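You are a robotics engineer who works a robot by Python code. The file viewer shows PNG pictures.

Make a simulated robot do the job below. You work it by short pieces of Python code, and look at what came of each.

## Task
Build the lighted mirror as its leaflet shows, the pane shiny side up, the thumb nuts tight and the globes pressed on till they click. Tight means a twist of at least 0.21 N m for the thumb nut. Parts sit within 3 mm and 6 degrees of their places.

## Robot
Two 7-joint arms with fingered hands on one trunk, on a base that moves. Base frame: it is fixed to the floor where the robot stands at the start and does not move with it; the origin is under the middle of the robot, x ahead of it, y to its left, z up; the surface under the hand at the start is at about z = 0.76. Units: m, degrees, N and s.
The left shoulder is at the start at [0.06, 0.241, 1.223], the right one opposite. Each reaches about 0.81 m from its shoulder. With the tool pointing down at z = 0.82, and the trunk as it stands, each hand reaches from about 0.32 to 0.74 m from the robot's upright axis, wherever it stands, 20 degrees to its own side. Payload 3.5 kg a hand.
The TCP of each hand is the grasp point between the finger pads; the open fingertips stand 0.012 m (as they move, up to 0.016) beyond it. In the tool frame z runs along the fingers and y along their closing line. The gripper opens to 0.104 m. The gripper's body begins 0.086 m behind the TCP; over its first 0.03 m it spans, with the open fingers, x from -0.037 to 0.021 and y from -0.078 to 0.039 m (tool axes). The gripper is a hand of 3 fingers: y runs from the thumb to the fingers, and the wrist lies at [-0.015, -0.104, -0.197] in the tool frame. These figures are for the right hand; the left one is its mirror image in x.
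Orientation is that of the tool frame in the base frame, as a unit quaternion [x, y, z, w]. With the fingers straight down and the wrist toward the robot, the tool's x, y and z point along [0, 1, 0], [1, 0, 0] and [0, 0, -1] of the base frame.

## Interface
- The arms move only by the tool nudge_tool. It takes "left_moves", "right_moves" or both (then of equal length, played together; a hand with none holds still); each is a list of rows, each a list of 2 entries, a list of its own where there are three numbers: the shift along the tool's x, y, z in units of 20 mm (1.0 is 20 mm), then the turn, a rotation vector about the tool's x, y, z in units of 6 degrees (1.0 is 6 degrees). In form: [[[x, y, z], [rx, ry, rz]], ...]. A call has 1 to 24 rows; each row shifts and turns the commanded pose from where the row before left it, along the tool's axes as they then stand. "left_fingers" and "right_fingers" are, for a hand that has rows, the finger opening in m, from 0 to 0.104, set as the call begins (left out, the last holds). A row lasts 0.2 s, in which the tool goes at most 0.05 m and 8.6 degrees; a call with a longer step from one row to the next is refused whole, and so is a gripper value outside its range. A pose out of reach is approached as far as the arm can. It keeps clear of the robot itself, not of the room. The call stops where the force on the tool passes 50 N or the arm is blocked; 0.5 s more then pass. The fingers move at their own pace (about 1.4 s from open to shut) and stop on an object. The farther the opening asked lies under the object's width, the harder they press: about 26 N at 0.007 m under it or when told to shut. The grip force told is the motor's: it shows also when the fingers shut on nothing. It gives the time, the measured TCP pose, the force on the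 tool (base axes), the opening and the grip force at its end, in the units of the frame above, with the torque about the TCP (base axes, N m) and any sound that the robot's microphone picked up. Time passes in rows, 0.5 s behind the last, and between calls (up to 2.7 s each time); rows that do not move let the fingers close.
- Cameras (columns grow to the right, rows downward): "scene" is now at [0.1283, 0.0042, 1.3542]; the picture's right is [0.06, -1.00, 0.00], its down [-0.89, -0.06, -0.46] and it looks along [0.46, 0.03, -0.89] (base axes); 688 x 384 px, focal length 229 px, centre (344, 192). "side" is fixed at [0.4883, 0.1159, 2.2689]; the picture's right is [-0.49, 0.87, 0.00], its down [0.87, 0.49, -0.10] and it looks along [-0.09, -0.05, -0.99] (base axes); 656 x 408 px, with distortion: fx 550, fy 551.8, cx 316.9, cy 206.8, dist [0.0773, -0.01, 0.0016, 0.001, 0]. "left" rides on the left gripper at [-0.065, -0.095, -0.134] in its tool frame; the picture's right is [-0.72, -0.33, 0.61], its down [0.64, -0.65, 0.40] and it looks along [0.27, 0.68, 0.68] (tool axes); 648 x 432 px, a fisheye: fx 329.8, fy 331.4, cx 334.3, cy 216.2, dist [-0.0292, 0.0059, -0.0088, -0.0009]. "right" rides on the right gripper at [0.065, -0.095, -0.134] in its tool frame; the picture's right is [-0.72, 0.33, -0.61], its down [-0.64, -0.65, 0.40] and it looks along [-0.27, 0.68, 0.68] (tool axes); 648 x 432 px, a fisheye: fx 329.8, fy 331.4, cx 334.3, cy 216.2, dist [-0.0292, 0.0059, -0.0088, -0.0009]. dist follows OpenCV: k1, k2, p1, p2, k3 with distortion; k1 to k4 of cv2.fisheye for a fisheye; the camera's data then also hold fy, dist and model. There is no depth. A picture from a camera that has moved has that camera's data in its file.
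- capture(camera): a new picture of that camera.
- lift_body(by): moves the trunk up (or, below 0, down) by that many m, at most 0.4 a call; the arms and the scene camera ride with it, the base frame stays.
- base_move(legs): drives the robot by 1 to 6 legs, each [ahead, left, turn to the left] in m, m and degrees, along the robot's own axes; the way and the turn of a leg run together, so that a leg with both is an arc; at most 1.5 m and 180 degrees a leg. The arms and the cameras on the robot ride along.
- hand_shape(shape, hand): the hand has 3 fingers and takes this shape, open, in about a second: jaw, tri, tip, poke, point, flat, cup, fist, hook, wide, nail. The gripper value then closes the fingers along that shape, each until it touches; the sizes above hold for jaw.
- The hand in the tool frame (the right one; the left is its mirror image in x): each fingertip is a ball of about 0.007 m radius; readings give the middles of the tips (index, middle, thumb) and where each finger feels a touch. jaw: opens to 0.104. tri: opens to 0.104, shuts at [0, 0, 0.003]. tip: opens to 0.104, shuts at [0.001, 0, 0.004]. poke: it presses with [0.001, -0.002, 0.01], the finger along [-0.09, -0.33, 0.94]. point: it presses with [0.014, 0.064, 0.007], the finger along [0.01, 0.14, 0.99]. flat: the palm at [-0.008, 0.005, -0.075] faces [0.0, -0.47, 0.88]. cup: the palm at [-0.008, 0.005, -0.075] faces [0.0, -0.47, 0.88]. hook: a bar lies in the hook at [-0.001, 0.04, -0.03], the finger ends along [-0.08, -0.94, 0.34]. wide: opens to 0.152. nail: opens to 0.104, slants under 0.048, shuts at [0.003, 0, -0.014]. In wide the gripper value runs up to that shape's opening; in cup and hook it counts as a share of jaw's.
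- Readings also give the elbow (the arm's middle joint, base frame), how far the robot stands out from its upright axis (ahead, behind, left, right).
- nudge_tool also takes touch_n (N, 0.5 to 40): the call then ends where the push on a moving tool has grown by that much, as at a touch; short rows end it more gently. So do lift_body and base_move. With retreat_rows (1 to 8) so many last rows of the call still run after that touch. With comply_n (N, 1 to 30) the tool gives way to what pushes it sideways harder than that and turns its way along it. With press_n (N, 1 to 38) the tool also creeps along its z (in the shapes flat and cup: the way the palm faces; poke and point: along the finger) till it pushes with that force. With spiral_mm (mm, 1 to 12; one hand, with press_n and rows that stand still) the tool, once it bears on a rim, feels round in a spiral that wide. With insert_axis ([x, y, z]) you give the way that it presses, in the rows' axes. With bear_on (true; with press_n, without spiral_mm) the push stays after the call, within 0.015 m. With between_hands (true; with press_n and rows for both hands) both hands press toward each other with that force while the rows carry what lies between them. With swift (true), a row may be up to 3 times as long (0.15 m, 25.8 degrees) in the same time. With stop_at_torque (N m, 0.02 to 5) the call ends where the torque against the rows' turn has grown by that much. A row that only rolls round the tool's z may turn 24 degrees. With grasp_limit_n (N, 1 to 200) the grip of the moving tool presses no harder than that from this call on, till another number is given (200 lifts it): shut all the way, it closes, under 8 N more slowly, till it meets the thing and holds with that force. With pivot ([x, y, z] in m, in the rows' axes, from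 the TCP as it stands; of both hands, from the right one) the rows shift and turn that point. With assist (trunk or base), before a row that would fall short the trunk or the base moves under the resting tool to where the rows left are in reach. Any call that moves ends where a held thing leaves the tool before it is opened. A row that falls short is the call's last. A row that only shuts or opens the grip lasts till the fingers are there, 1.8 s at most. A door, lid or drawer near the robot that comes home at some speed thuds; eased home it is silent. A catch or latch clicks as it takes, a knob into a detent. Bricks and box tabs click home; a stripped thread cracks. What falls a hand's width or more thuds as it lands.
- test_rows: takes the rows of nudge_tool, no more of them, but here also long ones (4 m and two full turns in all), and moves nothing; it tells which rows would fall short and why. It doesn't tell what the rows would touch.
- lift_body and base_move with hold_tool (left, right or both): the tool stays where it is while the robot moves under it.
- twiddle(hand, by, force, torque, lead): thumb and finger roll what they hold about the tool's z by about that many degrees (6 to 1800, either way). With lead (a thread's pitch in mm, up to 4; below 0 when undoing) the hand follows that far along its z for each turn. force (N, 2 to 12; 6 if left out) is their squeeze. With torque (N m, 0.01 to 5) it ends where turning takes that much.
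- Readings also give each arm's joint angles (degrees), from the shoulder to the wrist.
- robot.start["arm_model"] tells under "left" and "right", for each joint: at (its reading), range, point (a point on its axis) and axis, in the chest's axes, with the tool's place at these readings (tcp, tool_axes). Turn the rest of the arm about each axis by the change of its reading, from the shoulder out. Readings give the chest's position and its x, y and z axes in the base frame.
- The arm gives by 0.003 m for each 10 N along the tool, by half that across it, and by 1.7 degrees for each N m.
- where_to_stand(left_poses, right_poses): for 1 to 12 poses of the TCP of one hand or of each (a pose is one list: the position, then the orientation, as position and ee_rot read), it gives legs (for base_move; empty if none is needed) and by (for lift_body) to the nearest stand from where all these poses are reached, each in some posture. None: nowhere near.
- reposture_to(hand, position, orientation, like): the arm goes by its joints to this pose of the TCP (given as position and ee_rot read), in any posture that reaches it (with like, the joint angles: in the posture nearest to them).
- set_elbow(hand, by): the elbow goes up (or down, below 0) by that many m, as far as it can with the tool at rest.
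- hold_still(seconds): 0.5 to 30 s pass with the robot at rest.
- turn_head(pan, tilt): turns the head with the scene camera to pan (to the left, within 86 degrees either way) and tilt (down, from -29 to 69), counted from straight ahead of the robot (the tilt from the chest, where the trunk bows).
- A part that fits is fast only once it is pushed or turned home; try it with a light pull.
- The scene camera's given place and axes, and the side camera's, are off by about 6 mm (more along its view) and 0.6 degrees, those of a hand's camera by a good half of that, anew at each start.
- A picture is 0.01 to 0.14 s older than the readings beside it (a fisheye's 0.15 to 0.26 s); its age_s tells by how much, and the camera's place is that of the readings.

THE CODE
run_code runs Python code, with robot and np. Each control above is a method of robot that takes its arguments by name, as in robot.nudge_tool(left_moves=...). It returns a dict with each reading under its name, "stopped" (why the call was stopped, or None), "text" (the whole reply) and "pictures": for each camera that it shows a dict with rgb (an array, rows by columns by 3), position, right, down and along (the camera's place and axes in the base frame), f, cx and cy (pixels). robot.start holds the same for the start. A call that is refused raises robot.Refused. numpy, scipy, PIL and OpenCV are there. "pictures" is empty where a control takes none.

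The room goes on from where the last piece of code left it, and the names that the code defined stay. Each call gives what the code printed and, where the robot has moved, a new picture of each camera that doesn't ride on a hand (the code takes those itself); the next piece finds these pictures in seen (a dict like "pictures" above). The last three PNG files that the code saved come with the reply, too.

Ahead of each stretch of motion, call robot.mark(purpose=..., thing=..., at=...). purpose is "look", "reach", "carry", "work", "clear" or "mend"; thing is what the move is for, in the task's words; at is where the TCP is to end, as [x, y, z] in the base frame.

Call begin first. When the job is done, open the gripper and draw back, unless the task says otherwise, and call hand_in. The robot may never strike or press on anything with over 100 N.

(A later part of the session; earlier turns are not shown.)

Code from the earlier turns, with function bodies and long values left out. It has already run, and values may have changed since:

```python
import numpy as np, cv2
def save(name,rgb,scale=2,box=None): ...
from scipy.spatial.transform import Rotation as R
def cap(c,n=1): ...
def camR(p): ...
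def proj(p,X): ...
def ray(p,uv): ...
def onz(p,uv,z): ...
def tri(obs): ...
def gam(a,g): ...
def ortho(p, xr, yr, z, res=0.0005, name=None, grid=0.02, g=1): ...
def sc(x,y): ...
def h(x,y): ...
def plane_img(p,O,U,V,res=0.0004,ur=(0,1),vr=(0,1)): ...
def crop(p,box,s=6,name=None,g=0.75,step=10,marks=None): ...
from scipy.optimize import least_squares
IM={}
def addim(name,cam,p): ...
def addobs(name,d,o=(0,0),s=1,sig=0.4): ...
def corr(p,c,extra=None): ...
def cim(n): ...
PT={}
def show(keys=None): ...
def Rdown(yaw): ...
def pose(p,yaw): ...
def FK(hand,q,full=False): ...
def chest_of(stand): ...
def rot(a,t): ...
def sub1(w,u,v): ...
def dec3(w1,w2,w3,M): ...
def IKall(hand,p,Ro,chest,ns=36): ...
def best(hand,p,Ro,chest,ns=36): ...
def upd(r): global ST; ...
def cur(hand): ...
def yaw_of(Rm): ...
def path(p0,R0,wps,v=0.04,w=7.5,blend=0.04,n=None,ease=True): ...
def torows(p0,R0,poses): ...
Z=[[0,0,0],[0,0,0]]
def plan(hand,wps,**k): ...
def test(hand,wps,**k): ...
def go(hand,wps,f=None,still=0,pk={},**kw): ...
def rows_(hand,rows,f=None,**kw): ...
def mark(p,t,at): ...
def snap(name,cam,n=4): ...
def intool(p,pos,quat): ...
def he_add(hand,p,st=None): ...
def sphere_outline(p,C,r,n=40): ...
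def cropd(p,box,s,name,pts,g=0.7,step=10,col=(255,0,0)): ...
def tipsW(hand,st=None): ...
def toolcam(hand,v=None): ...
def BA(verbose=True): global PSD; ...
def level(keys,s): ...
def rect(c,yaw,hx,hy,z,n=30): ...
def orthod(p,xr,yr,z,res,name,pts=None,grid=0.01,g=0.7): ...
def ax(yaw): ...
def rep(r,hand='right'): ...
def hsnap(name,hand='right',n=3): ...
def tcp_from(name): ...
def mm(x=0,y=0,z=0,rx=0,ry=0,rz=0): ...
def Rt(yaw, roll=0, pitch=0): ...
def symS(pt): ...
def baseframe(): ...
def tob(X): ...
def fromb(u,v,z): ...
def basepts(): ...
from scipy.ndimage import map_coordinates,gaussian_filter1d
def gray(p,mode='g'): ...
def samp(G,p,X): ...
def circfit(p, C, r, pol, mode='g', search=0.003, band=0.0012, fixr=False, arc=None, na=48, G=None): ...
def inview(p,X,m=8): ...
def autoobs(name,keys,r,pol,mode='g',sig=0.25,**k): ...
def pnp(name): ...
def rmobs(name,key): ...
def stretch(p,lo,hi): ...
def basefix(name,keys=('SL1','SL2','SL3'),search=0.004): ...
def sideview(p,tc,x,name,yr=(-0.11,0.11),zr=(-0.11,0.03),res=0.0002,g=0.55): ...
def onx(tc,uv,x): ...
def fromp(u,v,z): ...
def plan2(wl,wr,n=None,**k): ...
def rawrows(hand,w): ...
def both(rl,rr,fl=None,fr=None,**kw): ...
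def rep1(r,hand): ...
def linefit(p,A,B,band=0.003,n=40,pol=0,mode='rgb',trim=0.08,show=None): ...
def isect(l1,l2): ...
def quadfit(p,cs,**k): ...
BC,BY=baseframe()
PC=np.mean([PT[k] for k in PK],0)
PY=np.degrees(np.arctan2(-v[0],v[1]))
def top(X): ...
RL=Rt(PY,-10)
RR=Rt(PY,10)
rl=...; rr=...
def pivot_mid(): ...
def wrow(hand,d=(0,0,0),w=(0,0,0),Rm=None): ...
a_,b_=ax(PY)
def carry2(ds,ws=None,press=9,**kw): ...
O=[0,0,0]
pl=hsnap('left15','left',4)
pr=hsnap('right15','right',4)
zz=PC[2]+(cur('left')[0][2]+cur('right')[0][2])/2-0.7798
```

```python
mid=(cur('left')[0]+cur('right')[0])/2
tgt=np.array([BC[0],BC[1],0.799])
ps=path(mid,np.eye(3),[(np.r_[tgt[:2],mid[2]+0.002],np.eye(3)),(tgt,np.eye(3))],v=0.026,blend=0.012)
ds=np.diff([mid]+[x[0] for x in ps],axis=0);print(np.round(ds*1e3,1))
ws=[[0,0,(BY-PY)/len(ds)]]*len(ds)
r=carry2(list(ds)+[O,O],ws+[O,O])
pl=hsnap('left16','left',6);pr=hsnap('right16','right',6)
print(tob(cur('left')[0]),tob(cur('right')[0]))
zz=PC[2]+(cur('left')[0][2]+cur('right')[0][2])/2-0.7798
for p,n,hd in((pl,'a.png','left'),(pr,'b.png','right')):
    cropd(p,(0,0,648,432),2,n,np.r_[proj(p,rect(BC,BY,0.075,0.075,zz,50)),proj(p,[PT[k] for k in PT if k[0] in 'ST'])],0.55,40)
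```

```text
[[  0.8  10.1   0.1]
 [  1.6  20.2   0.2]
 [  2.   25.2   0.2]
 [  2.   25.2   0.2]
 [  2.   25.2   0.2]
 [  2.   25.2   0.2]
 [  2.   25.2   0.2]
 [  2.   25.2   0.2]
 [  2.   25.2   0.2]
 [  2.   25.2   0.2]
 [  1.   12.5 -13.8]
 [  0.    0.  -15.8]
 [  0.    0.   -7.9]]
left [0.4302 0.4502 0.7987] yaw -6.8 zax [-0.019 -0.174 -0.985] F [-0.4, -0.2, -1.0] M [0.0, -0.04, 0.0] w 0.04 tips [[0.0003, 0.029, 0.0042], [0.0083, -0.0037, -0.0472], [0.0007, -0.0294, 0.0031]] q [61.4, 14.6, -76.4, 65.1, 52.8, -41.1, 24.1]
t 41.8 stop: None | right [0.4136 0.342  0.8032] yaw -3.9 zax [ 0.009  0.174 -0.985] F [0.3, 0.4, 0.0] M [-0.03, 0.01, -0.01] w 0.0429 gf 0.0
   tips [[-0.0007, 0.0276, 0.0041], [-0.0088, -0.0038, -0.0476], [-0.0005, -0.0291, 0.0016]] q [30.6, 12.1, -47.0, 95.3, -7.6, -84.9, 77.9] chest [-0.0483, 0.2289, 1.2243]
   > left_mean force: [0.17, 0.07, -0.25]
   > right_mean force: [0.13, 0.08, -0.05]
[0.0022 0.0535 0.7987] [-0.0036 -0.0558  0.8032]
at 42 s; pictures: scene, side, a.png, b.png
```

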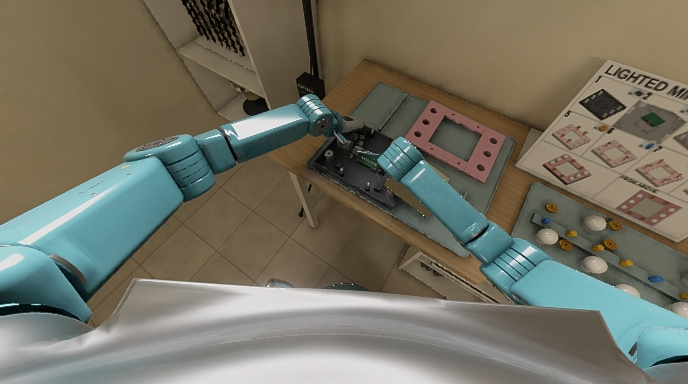

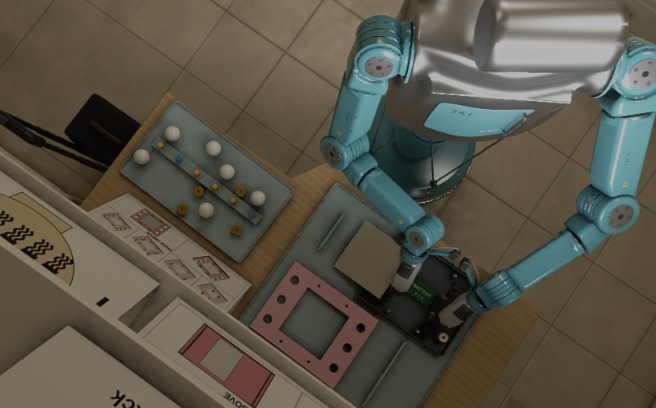

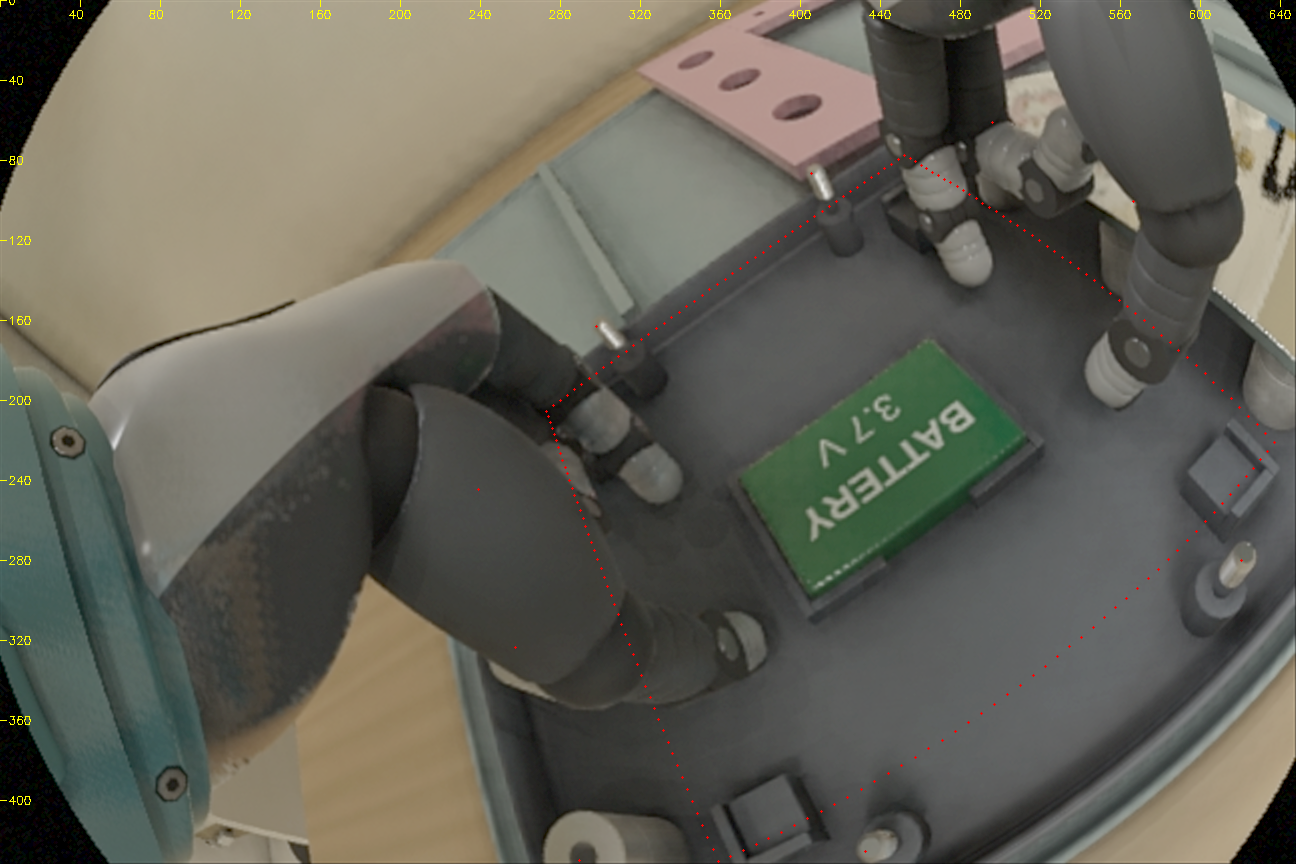

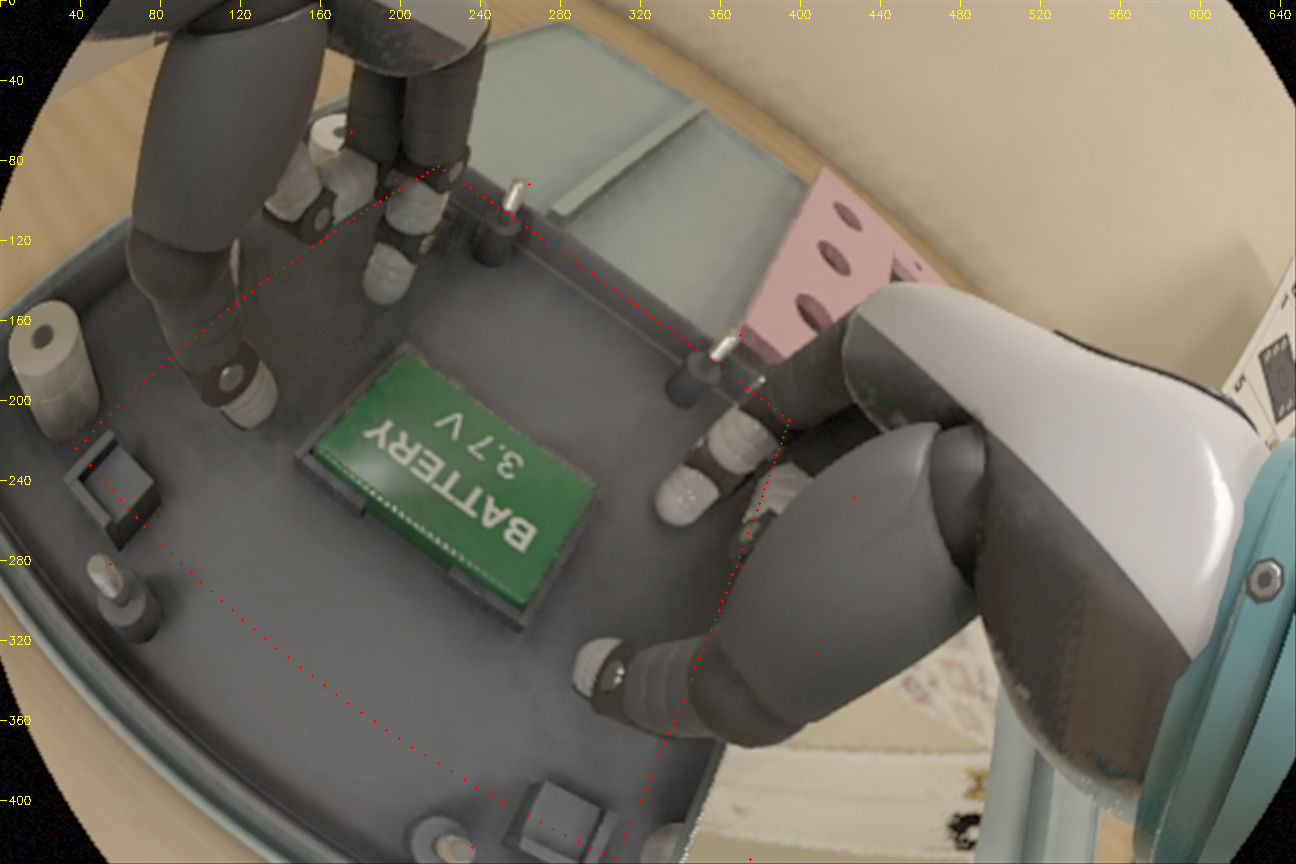

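```python
print(r['text'])
sd=snap('side16','side',8);s=snap('scene16','scene',8)
cropd(sd,(290,190,440,330),8,'a.png',proj(sd,[PT[k] for k in PT if k[0] in 'SHh']),0.5)
crop(s,(370,130,500,260),8,'b.png',0.55)
```

```text
time_s: 41.8
left_position: [0.4302, 0.4502, 0.7987]
left_ee_rot: [0.745, 0.661, -0.065, 0.059]
left_force: [-0.4, -0.2, -1.0]
left_mean force: [0.17, 0.07, -0.25]
left_moment: [0.0, -0.04, 0.0]
left_grip_width: 0.04
left_gripper_force: 0.1
left_shape: tip
left_fingertips: [[0.0003, 0.029, 0.0042], [0.0083, -0.0037, -0.0472], [0.0007, -0.0294, 0.0031]]
left_joint angles: [61.4, 14.6, -76.4, 65.1, 52.8, -41.1, 24.1]
left_elbow: [0.075, 0.6041, 1.0586]
right_position: [0.4136, 0.342, 0.8032]
right_ee_rot: [0.728, 0.68, 0.063, -0.061]
right_force: [0.3, 0.4, 0.0]
right_mean force: [0.13, 0.08, -0.05]
right_moment: [-0.03, 0.01, -0.01]
right_grip_width: 0.0429
right_gripper_force: 0.0
right_shape: tip
right_fingertips: [[-0.0007, 0.0276, 0.0041], [-0.0088, -0.0038, -0.0476], [-0.0005, -0.0291, 0.0016]]
right_joint angles: [30.6, 12.1, -47.0, 95.3, -7.6, -84.9, 77.9]
right_elbow: [0.213, 0.0402, 0.9593]
left joints allow a turn about the tool's z of: [40.0, -90.0]
right joints allow a turn about the tool's z of: [120.0, -180.0]
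trunk travel left (down, up): [-0.319, 0.435]
robot x, y, heading: [-0.0863, 0.2121, 24.8]
stands out: [0.622, 0.24, 0.363, 0.352]
chest position: [-0.0483, 0.2289, 1.2243]
chest axes: [[0.9043, 0.4118, -0.1126], [-0.4144, 0.9101, -0.0001], [0.1024, 0.0467, 0.9936]]
head pan, tilt: [3.7, 62.8]
at 42 s; pictures: a.png, b.png
```

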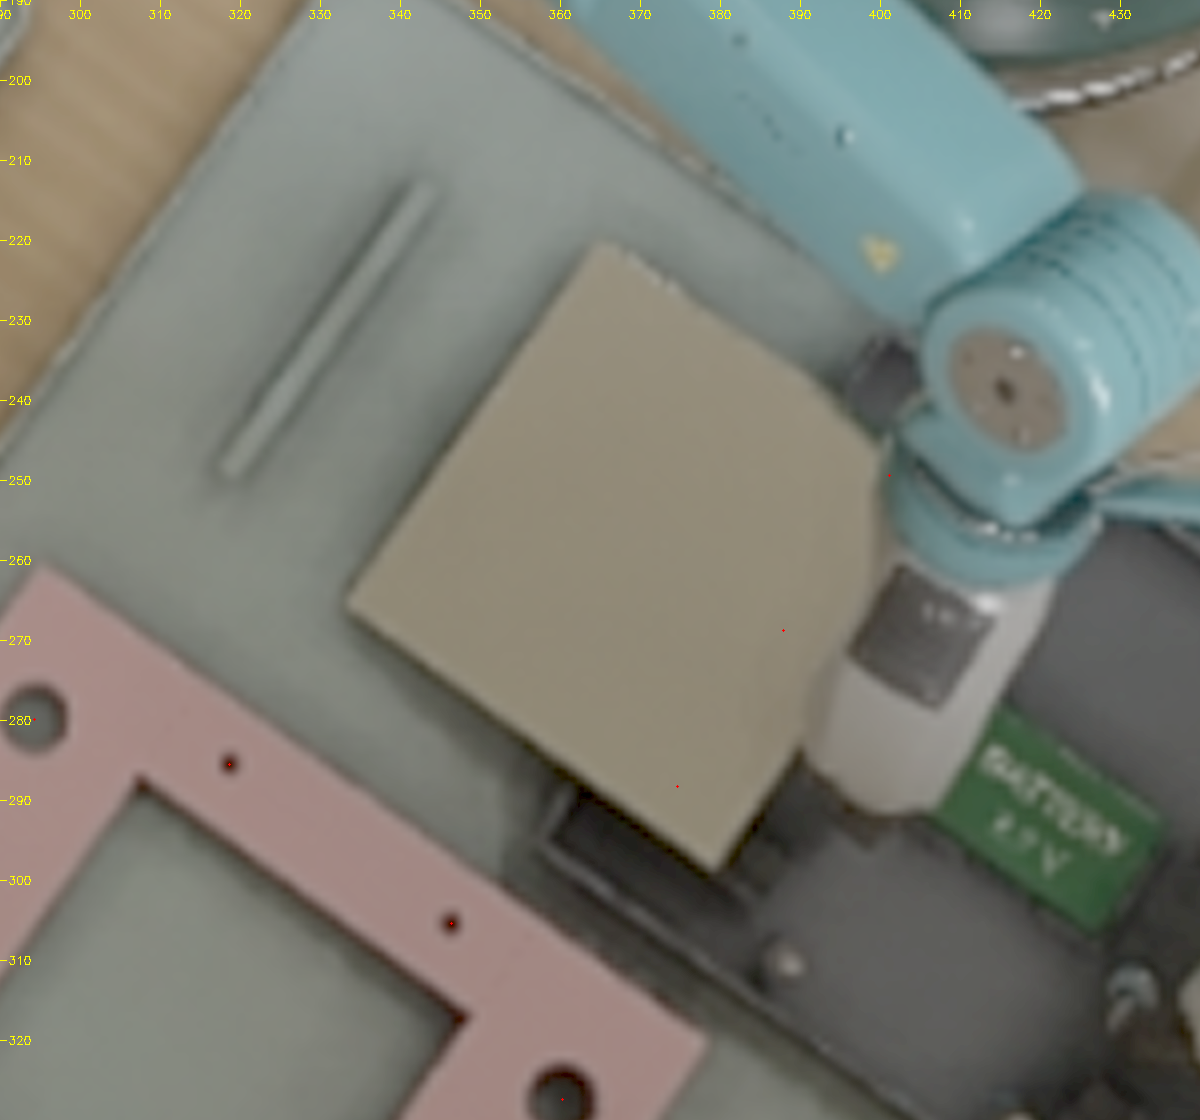

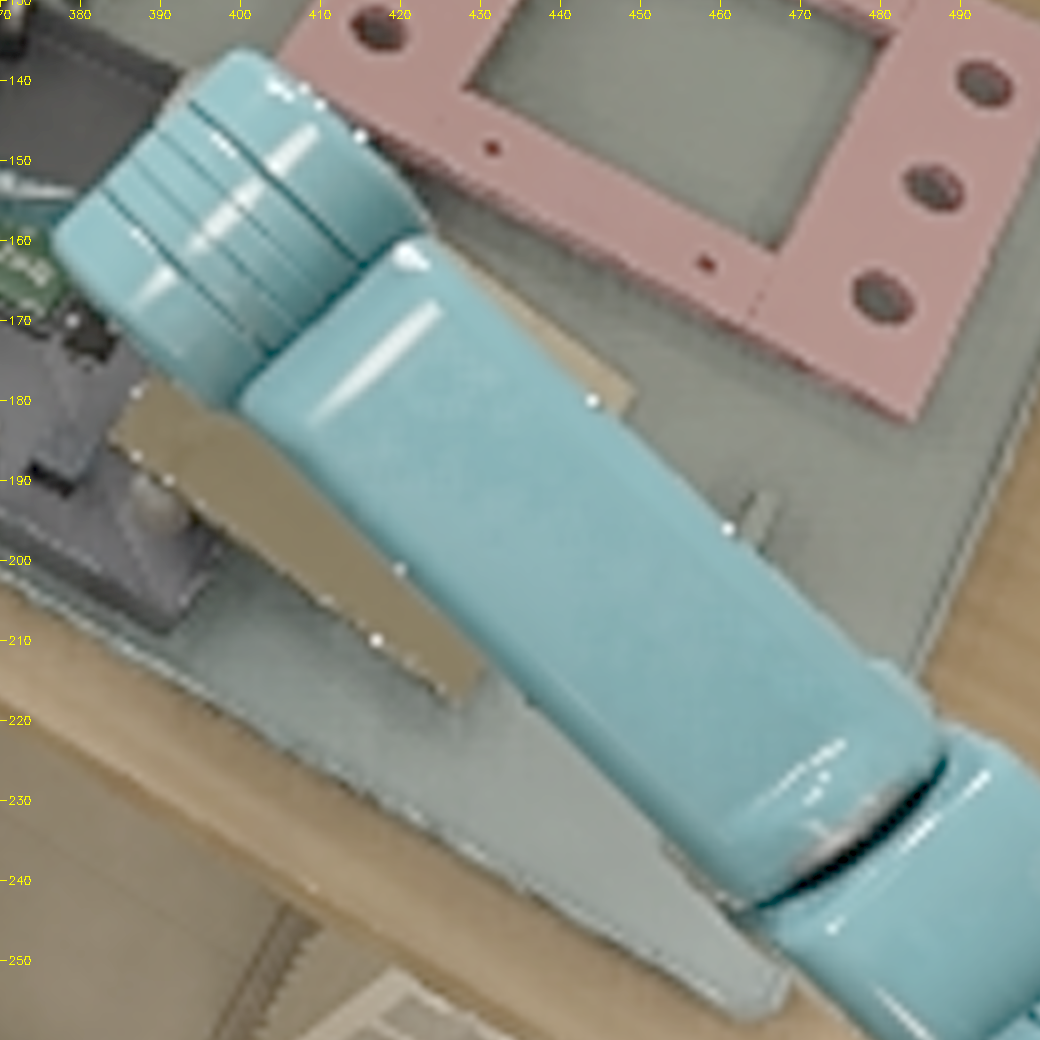

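```python
sd=cim('side0');s=cim('scene6')
print(IM['scene16'][1]['position']-IM['scene6'][1]['position'])
addobs('scene16',dict(HL1=(381,27),HR3=(985,83),HR2=(934,188),HR1=(883,297),hnl=(491,148),hnr=(707,263)),(370,130),8,.3);pnp('scene16');s=cim('scene16')
obs=[(sd,(-1,-1),np.array([290,190])+np.array([603,237])/8),(sd,(1,-1),np.array([290,190])+np.array([344,605])/8),(sd,(1,1),np.array([290,190])+np.array([717,874])/8),
     (s,(-1,1),np.array([370,130])+np.array([106,438])/8),(s,(-1,-1),np.array([370,130])+np.array([459,703])/8),(s,(1,-1),np.array([370,130])+np.array([638,393])/8)]
def sq(x,uv,h=0.0752): return x[:3]+R.from_euler('ZYX',x[3:],degrees=True).as_matrix()@np.array([uv[0]*h,uv[1]*h,0])
so=least_squares(lambda x:np.concatenate([proj(p,sq(x,c))-u for p,c,u in obs]),[0.41,0.24,0.8,-6,0,15],x_scale=[.001]*3+[1]*3);PX=so.x
print(np.round(PX,4),np.round(so.fun,1))
for c in [(1,1),(1,-1),(-1,-1),(-1,1),(0,1),(0,-1)]: print(c,np.round(sq(PX,c),4),tob(sq(PX,c)))
print('riser',onz(sd,(290+423/8,190+183/8),0.779),onz(sd,(290+229/8,190+476/8),0.779))
def sqpts(x,n=40):
    t=np.linspace(-1,1,n);return np.array([sq(x,c) for a in t for c in [(a,1),(a,-1),(1,a),(-1,a)]])
p=cim('left16');cropd(p,(470,0,648,230),5,'a.png',proj(p,sqpts(PX)),0.6)
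p=cim('right16');cropd(p,(300,290,560,432),4,'b.png',proj(p,sqpts(PX)),0.6)
```

```text
[-0.0003  0.      0.0001]
scene16 corr [-0.1  0.   0.1] [-0.01 -0.02 -0.03] res [[-0.1, 0.3], [0.0, -0.0], [0.1, -0.1], [-0.1, 0.1], [0.2, -0.1], [-0.2, -0.1]]
[ 0.4089  0.2421  0.7978 -6.0888  0.8885 14.3845] [-0.1  0.2  0.1 -0.2 -0.6 -0.5 -0.5 -0.2  0.3  0.2 -0.5 -0.6]
(1, 1) [0.4917 0.3065 0.8153] [ 0.0776 -0.0834  0.8153]
(1, -1) [0.4756 0.1617 0.7779] [ 0.076  -0.2291  0.7779]
(-1, -1) [0.3261 0.1776 0.7802] [-0.0744 -0.228   0.7802]
(-1, 1) [0.3421 0.3224 0.8176] [-0.0728 -0.0823  0.8176]
(0, 1) [0.4169 0.3145 0.8164] [ 0.0024 -0.0829  0.8164]
(0, -1) [0.4009 0.1697 0.7791] [ 0.0008 -0.2286  0.7791]
riser [0.33940173 0.11564332 0.779     ] [0.45790826 0.10699627 0.779     ]
at 42 s; pictures: a.png, b.png
```

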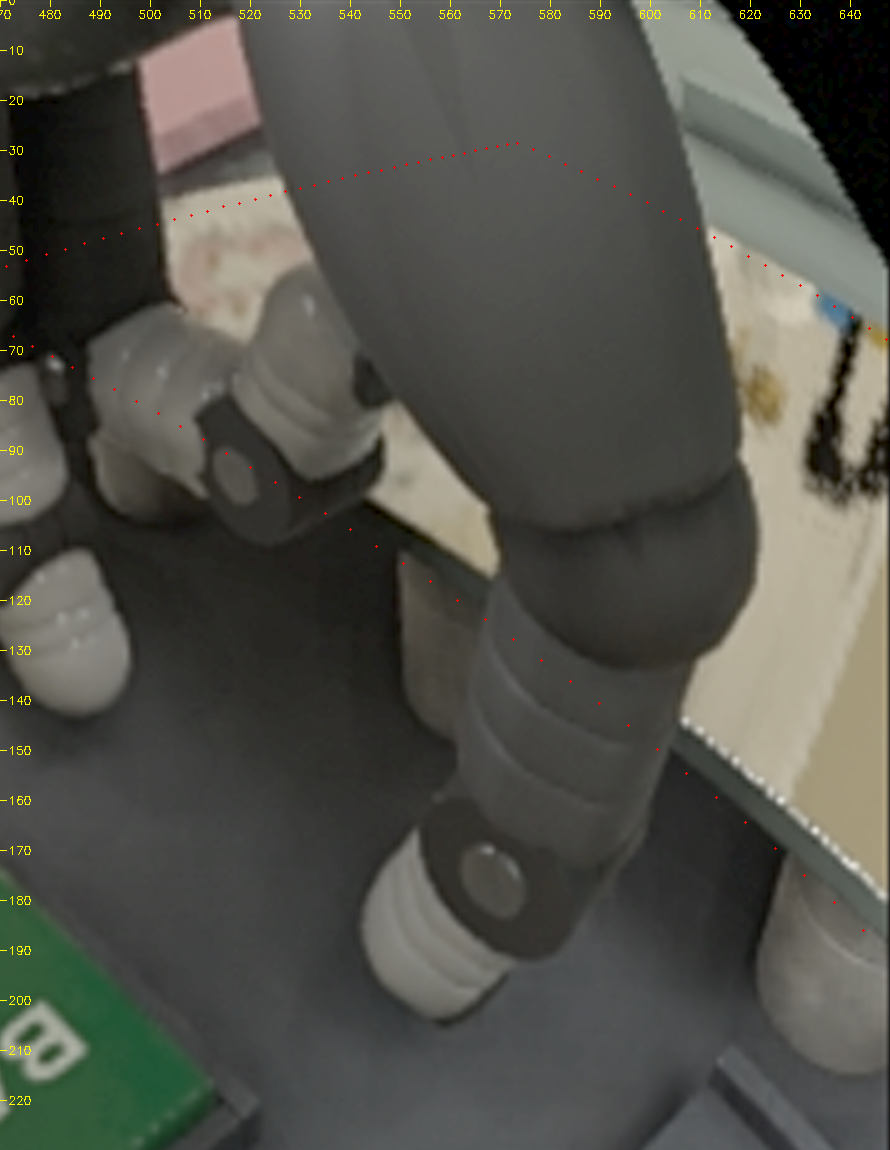

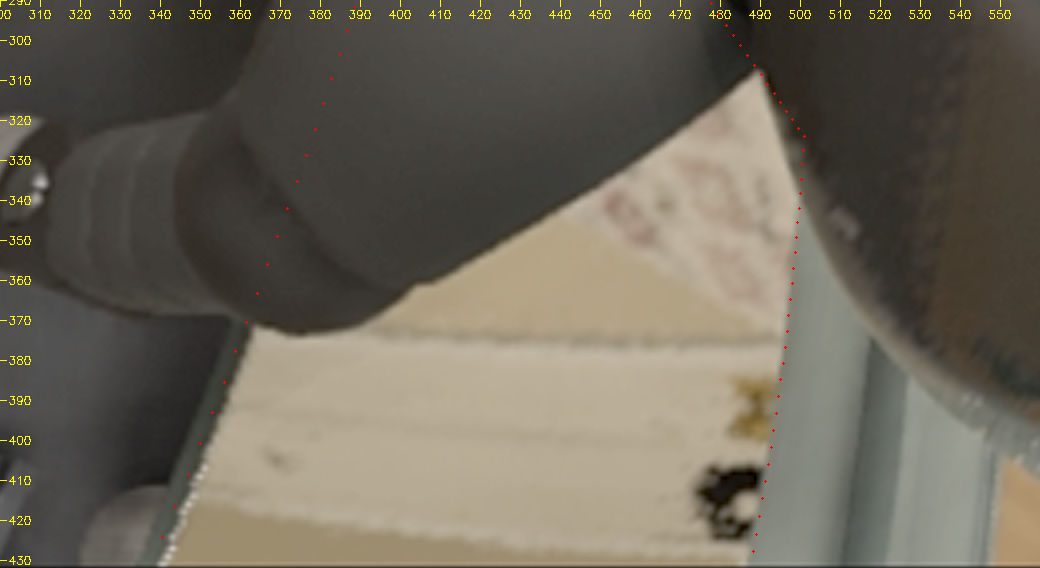

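```python
def edgepts(p,x,h=0.0752,band=0.003,n=30,edges=(0,1,2,3)):
    cs=[(1,1),(1,-1),(-1,-1),(-1,1)];out=[]
    a=p['rgb'].astype(float)
    for i in edges:
        A=sq(x,cs[i],h);B=sq(x,cs[(i+1)%4],h);nn=(A+B)/2-x[:3];nn/=np.linalg.norm(nn)
        t=np.linspace(0.05,0.95,n);s=np.linspace(-band,band,61)
        X=A+t[:,None,None]*(B-A)+s[None,:,None]*nn
        g=np.sqrt(sum(gaussian_filter1d(samp(a[...,k],p,X),2,axis=1,order=1,mode='nearest')**2 for k in range(3)))
        k=np.argmax(g,1)
        for j in range(n):
            if 1<k[j]<59 and inview(p,X[j,30],3) and a[tuple(np.clip(proj(p,X[j,55])[::-1].astype(int),0,[431,647]))].sum()>25: out.append((p['position'],X[j,k[j]],i))
    return out
def panefit(ps,x0,band=0.003,h=0.0752,edges=None):
    x=np.array(x0,float)
    for it in range(3):
        E=[e for j,p in enumerate(ps) for e in edgepts(p,x,h,band if it==0 else 0.0015,edges=(0,1,2,3) if edges is None else edges[j])]
        C=np.array([e[0] for e in E]);D=np.array([e[1] for e in E])-C;I=np.array([e[2] for e in E])
        def f(x):
            M=R.from_euler('ZYX',x[3:],degrees=True).as_matrix();c=(C-x[:3])@M;d=D@M;q=c-d*(c[:,2]/d[:,2])[:,None]
            return (np.choose(I,[q[:,0],-q[:,1],-q[:,0],q[:,1]])-h)*1e3
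        so=least_squares(f,x,x_scale=[.001]*3+[.5]*3,loss='cauchy',f_scale=0.25);x=so.x
    return x,float(np.mean(np.abs(so.fun)<0.4))
def Mof(x): return R.from_euler('ZYX',x[3:],degrees=True).as_matrix()
for n,z in [('left14',PC[2]),('right14',PC[2]),('left15',0.838),('right15',0.838)]:
    x,ok=panefit([cim(n)],[PC[0],PC[1],z,PY,0,0]);t_,R_=tcp_from(n);sg_=1 if n[0]=='l' else -1
    print(n,np.round(x,4),round(ok,2),'edge pts in tool',[np.round(R_.T@(sq(x,(u,sg_))-t_)*1e3,1) for u in(0.38,-0.38)])
```

```text
left14 [ 0.4026  0.1513  0.7833 -5.5328 -0.1525  0.1368] 0.79 edge pts in tool [array([-11.6,  27.6,  -2.4]), array([-11.9, -29.5,  -2.3])]
right14 [ 0.4021  0.1531  0.7829 -5.7686 -0.0606 -0.0374] 0.83 edge pts in tool [array([13.9, 28.6, -0.3]), array([ 13.4, -28.6,  -0.3])]
left15 [ 0.4019  0.1522  0.8378 -5.3969  0.0097 -0.1964] 0.68 edge pts in tool [array([-4.6, 27. , -3.2]), array([ -5.5, -30.1,  -3. ])]
right15 [ 0.4028  0.1541  0.8378 -5.4896  0.1679 -0.3204] 0.76 edge pts in tool [array([ 5.8, 28.7, -1.8]), array([  6.8, -28.4,  -1.7])]
at 42 s; pictures: none, as the robot has not moved
```

```python
mark('mend','pane',fromb(0.001,-0.237,0.779))
RL=Rt(BY-1.3,-8);RR=Rt(BY+1.3,12)
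wl=[(fromb(0.002,0.06,0.832),RL),(fromb(0.002,-0.05,0.832),RL),(fromb(0.002,-0.068,0.8165),RL)]
wr=[(fromb(0,-0.058,0.85),RR),(fromb(0.001,-0.15,0.845),RR),(fromb(0.001,-0.245,0.815),RR),(fromb(0.001,-0.244,0.782),RR)]
rl,rr=plan2(wl,wr,v=0.03,blend=0.015)
print(len(rl),robot.test_rows(left_moves=rl,right_moves=rr)['text'])
r=both(rl+[Z],rr+[Z])
pl=hsnap('left17','left',5);pr=hsnap('right17','right',5)
print(tob(cur('left')[0]),tob(cur('right')[0]))
for p,n,hd in((pl,'a.png','left'),(pr,'b.png','right')):
    x,ok=panefit([p],PX+[0,0,0.001,0,0,0.5],band=0.005);print(np.round(x,4),ok,[tob(sq(x,(0,s_))) for s_ in(1,-1)])
    cropd(p,(0,0,648,432),2,n,proj(p,sqpts(x)),0.55,40)
```

```text
11 every row is in reach
left fingertips at the last pose, as now bent (base frame): [[0.447, 0.325, 0.813], [0.416, 0.345, 0.862], [0.389, 0.332, 0.814]]
right fingertips at the last pose, as now bent (base frame): [[0.43, 0.153, 0.777], [0.397, 0.136, 0.825], [0.373, 0.157, 0.778]]
left [0.4161 0.3277 0.8157] yaw -6.8 zax [-0.019 -0.144 -0.989] F [0.3, 0.2, 0.5] M [-0.04, 0.02, 0.04] w 0.04 tips [[0.0003, 0.029, 0.0042], [0.0083, -0.0037, -0.0472], [0.0007, -0.0294, 0.0031]] q [59.9, 3.8, -79.2, 72.3, 34.6, -51.9, 44.9]
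t 44.5 stop: None | right [0.4009 0.1546 0.7818] yaw -4.2 zax [ 0.015  0.209 -0.978] F [-0.1, 0.7, 0.4] M [-0.01, -0.04, 0.01] w 0.0429 gf 0.0
   tips [[-0.0007, 0.0276, 0.0041], [-0.0088, -0.0038, -0.0476], [-0.0005, -0.0291, 0.0016]] q [5.7, 41.6, -32.6, 118.2, 0.6, -70.5, 80.0] chest [-0.0483, 0.2289, 1.2246]
[ 0.0003 -0.0698  0.8157] [ 0.0023 -0.2435  0.7818]
[ 0.4085  0.2402  0.7989 -6.0527  0.0347 15.4442] 0.8869565217391304 [array([ 0.0019, -0.0851,  0.8189]), array([ 0.001 , -0.2301,  0.7788])]
[ 0.4089  0.2423  0.7971 -5.9036 -0.3075 15.7975] 0.7931034482758621 [array([ 0.0018, -0.0831,  0.8175]), array([ 0.0015, -0.2278,  0.7766])]
at 45 s; pictures: scene, side, a.png, b.png
```

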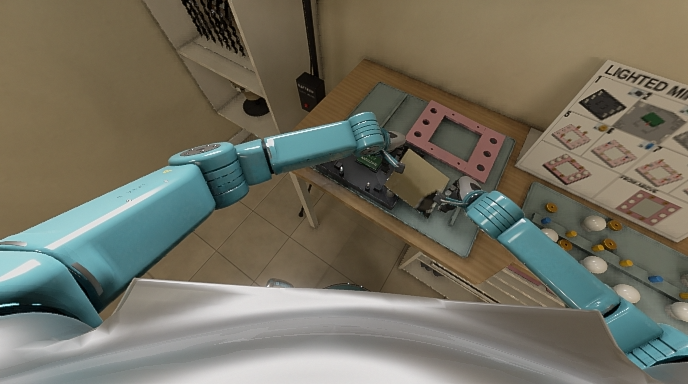

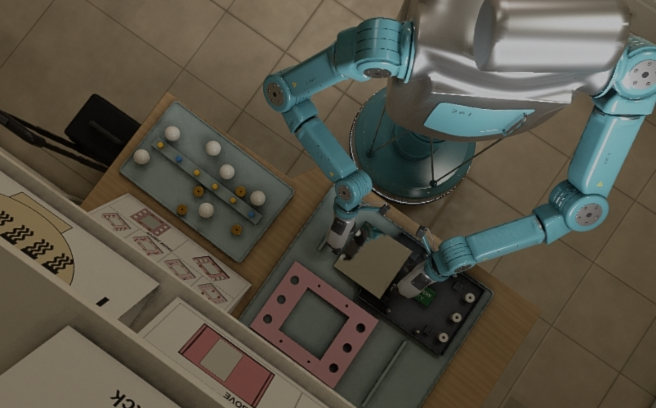

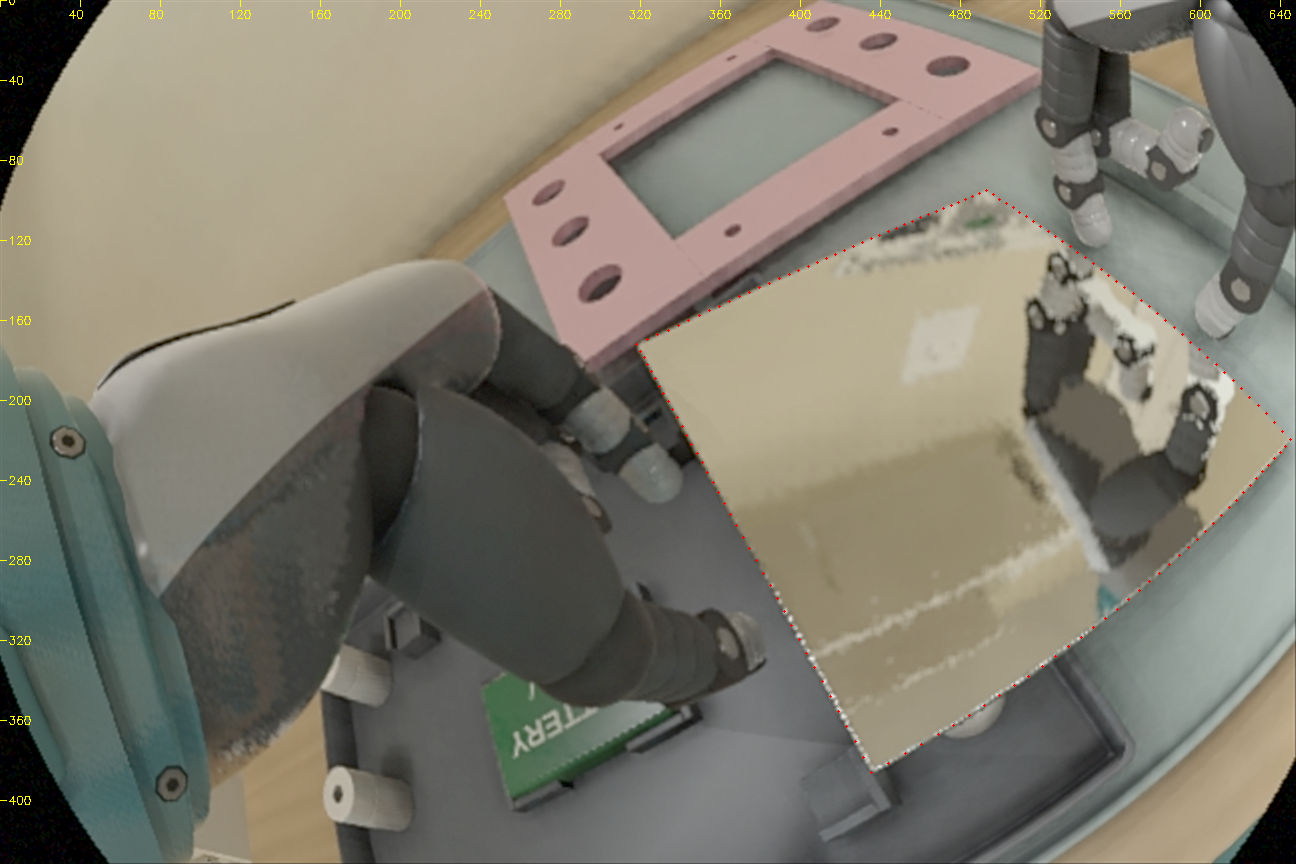

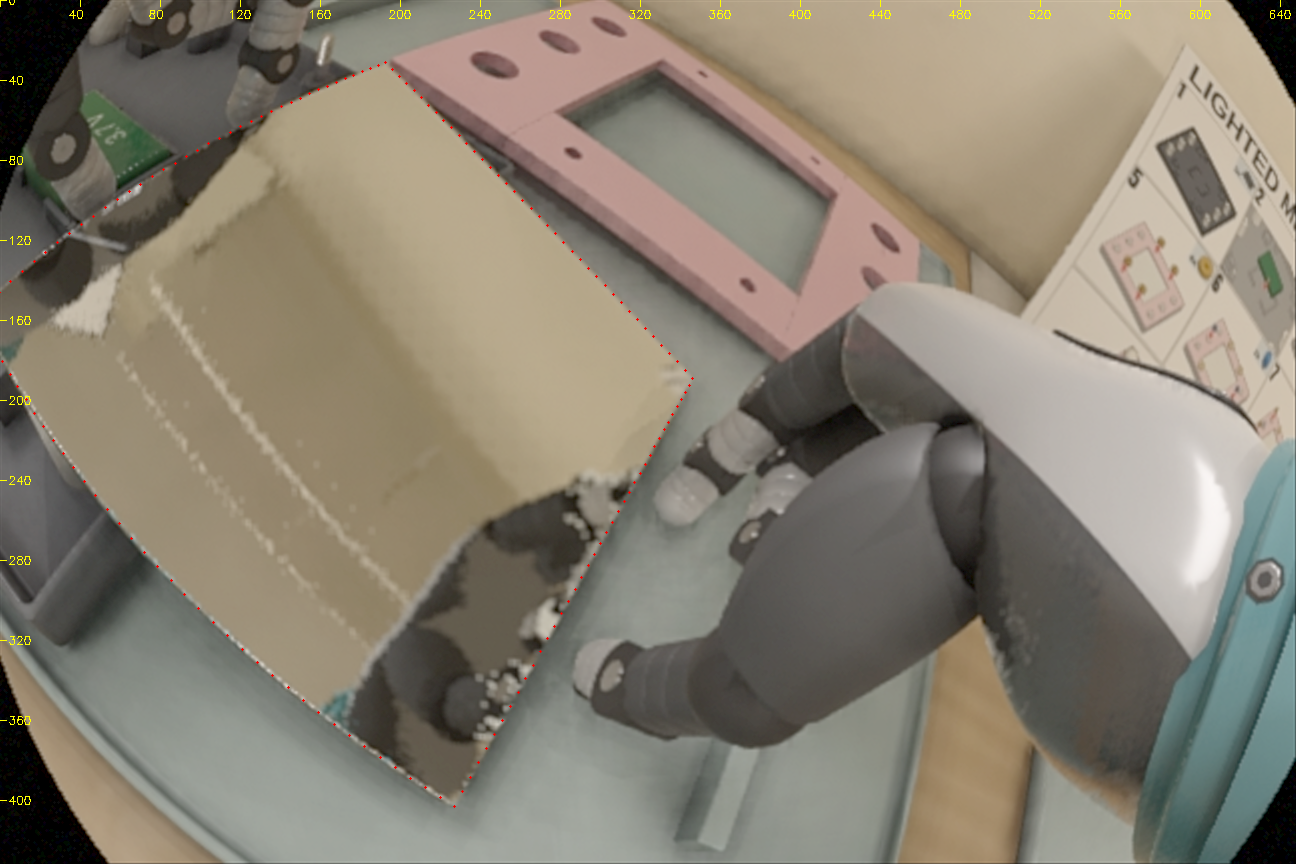

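```python
a_,b_=ax(BY);up=np.array([0,0,1.])
dl=[0.002*b_+0.0005*a_,0.002*b_+0.0005*a_+0.001*up,0.002*b_+0.0005*up,O,O,O,O]
dr=[0.002*b_-0.0025*up-0.0005*a_,0.003*b_-0.0005*up,0.004*b_,0.004*b_,0.004*b_,0.003*b_,0.001*b_]
r=both([wrow('left',d) for d in dl],[wrow('right',d) for d in dr])
r=both([Z]*7,[Z]*7,between_hands=True,press_n=11,pivot=pivot_mid())
print(tob(cur('left')[0]),tob(cur('right')[0]))
def panelook(tag,x0,band=0.004,pic=True):
    xs=[]
    for hd,n in(('left','a.png'),('right','b.png')):
        p=hsnap(hd+tag,hd,5);x,ok=panefit([p],x0,band=band);t_,R_=tcp_from(hd+tag);sg_=1 if hd=='left' else -1
        print(hd,np.round(x,4),round(ok,2),'base',tob(x[:3]),'edge in tool',[np.round(R_.T@(sq(x,(u,sg_))-t_)*1e3,1) for u in(0.38,-0.38)]);xs.append(x)
        if pic: cropd(p,(0,0,648,432),2,n,proj(p,sqpts(x)),0.55,40)
    return xs
xs=panelook('18',np.r_[fromb(0.0015,-0.145,0.801),-6,0,15.5])
```

```text
left [0.4191 0.3339 0.818 ] yaw -7.0 zax [-0.016 -0.145 -0.989] F [0.8, -0.1, 0.4] M [-0.03, 0.01, 0.05] w 0.04 tips [[0.0003, 0.029, 0.0042], [0.0083, -0.0037, -0.0472], [0.0007, -0.0294, 0.0031]] q [60.3, 4.2, -78.9, 72.1, 35.5, -51.7, 43.9]
t 46.4 stop: None | right [0.4041 0.1733 0.7788] yaw -4.1 zax [ 0.012  0.207 -0.978] F [-0.9, -3.4, 4.4] M [-0.02, 0.11, 0.04] w 0.0426 gf 0.0
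   tips [[-0.0004, 0.0293, 0.0038], [-0.0088, -0.0038, -0.0476], [-0.0013, -0.0303, 0.0034]] q [8.6, 37.8, -34.2, 115.8, -0.5, -72.1, 78.7] chest [-0.0487, 0.2284, 1.2246]
   > right_touch: [[0.0067, 0.0326, -0.0023], -, [-0.0065, -0.0319, 0.011]]
left [0.4212 0.3327 0.8174] yaw -6.0 zax [-0.011 -0.137 -0.991] F [2.7, 11.5, 2.7] M [-0.03, -0.11, 0.25] w 0.0414 tips [[0.0003, 0.029, 0.0042], [0.0083, -0.0037, -0.0472], [0.0007, -0.0294, 0.0031]] q [60.0, 3.6, -78.8, 71.6, 33.7, -52.2, 45.3]
t 48.3 stop: None | right [0.4065 0.179  0.7776] yaw -4.4 zax [ 0.016  0.199 -0.98 ] F [-2.8, -14.2, 0.3] M [0.06, 0.0, -0.03] w 0.0417 gf 0.1
   tips [[0.0004, 0.0273, 0.0035], [-0.0088, -0.0038, -0.0476], [-0.0012, -0.0285, 0.0037]] q [9.3, 36.6, -34.7, 115.2, -1.3, -73.1, 78.5] chest [-0.0486, 0.2286, 1.2246]
   > left_mean force: [1.68, 7.53, 1.37]
   > left_touch: [[-0.0051, 0.0318, -0.0009], -, [-0.0063, -0.0302, -0.0011]]
   > right_mean force: [-2.0, -9.79, 1.05]
   > right_touch: [[0.0045, 0.0321, -0.0039], -, [0.0039, -0.031, -0.0004]]
[ 0.0049 -0.0643  0.8174] [ 0.0055 -0.2187  0.7776]
left [ 0.4096  0.2535  0.8018 -4.3292 -0.3972 15.6755] 0.79 base [ 0.0012 -0.1442  0.8018] edge in tool [array([-6.7, 23.6, -5.5]), array([ -8.2, -33.6,  -5.1])]
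right [ 0.4104  0.2544  0.8023 -4.2545 -0.7095 15.8033] 0.77 base [ 0.0019 -0.1433  0.8023] edge in tool [array([ 4.4, 27.7, -2.6]), array([  4.2, -29.4,  -1.9])]
at 48 s; pictures: scene, side, a.png, b.png
```

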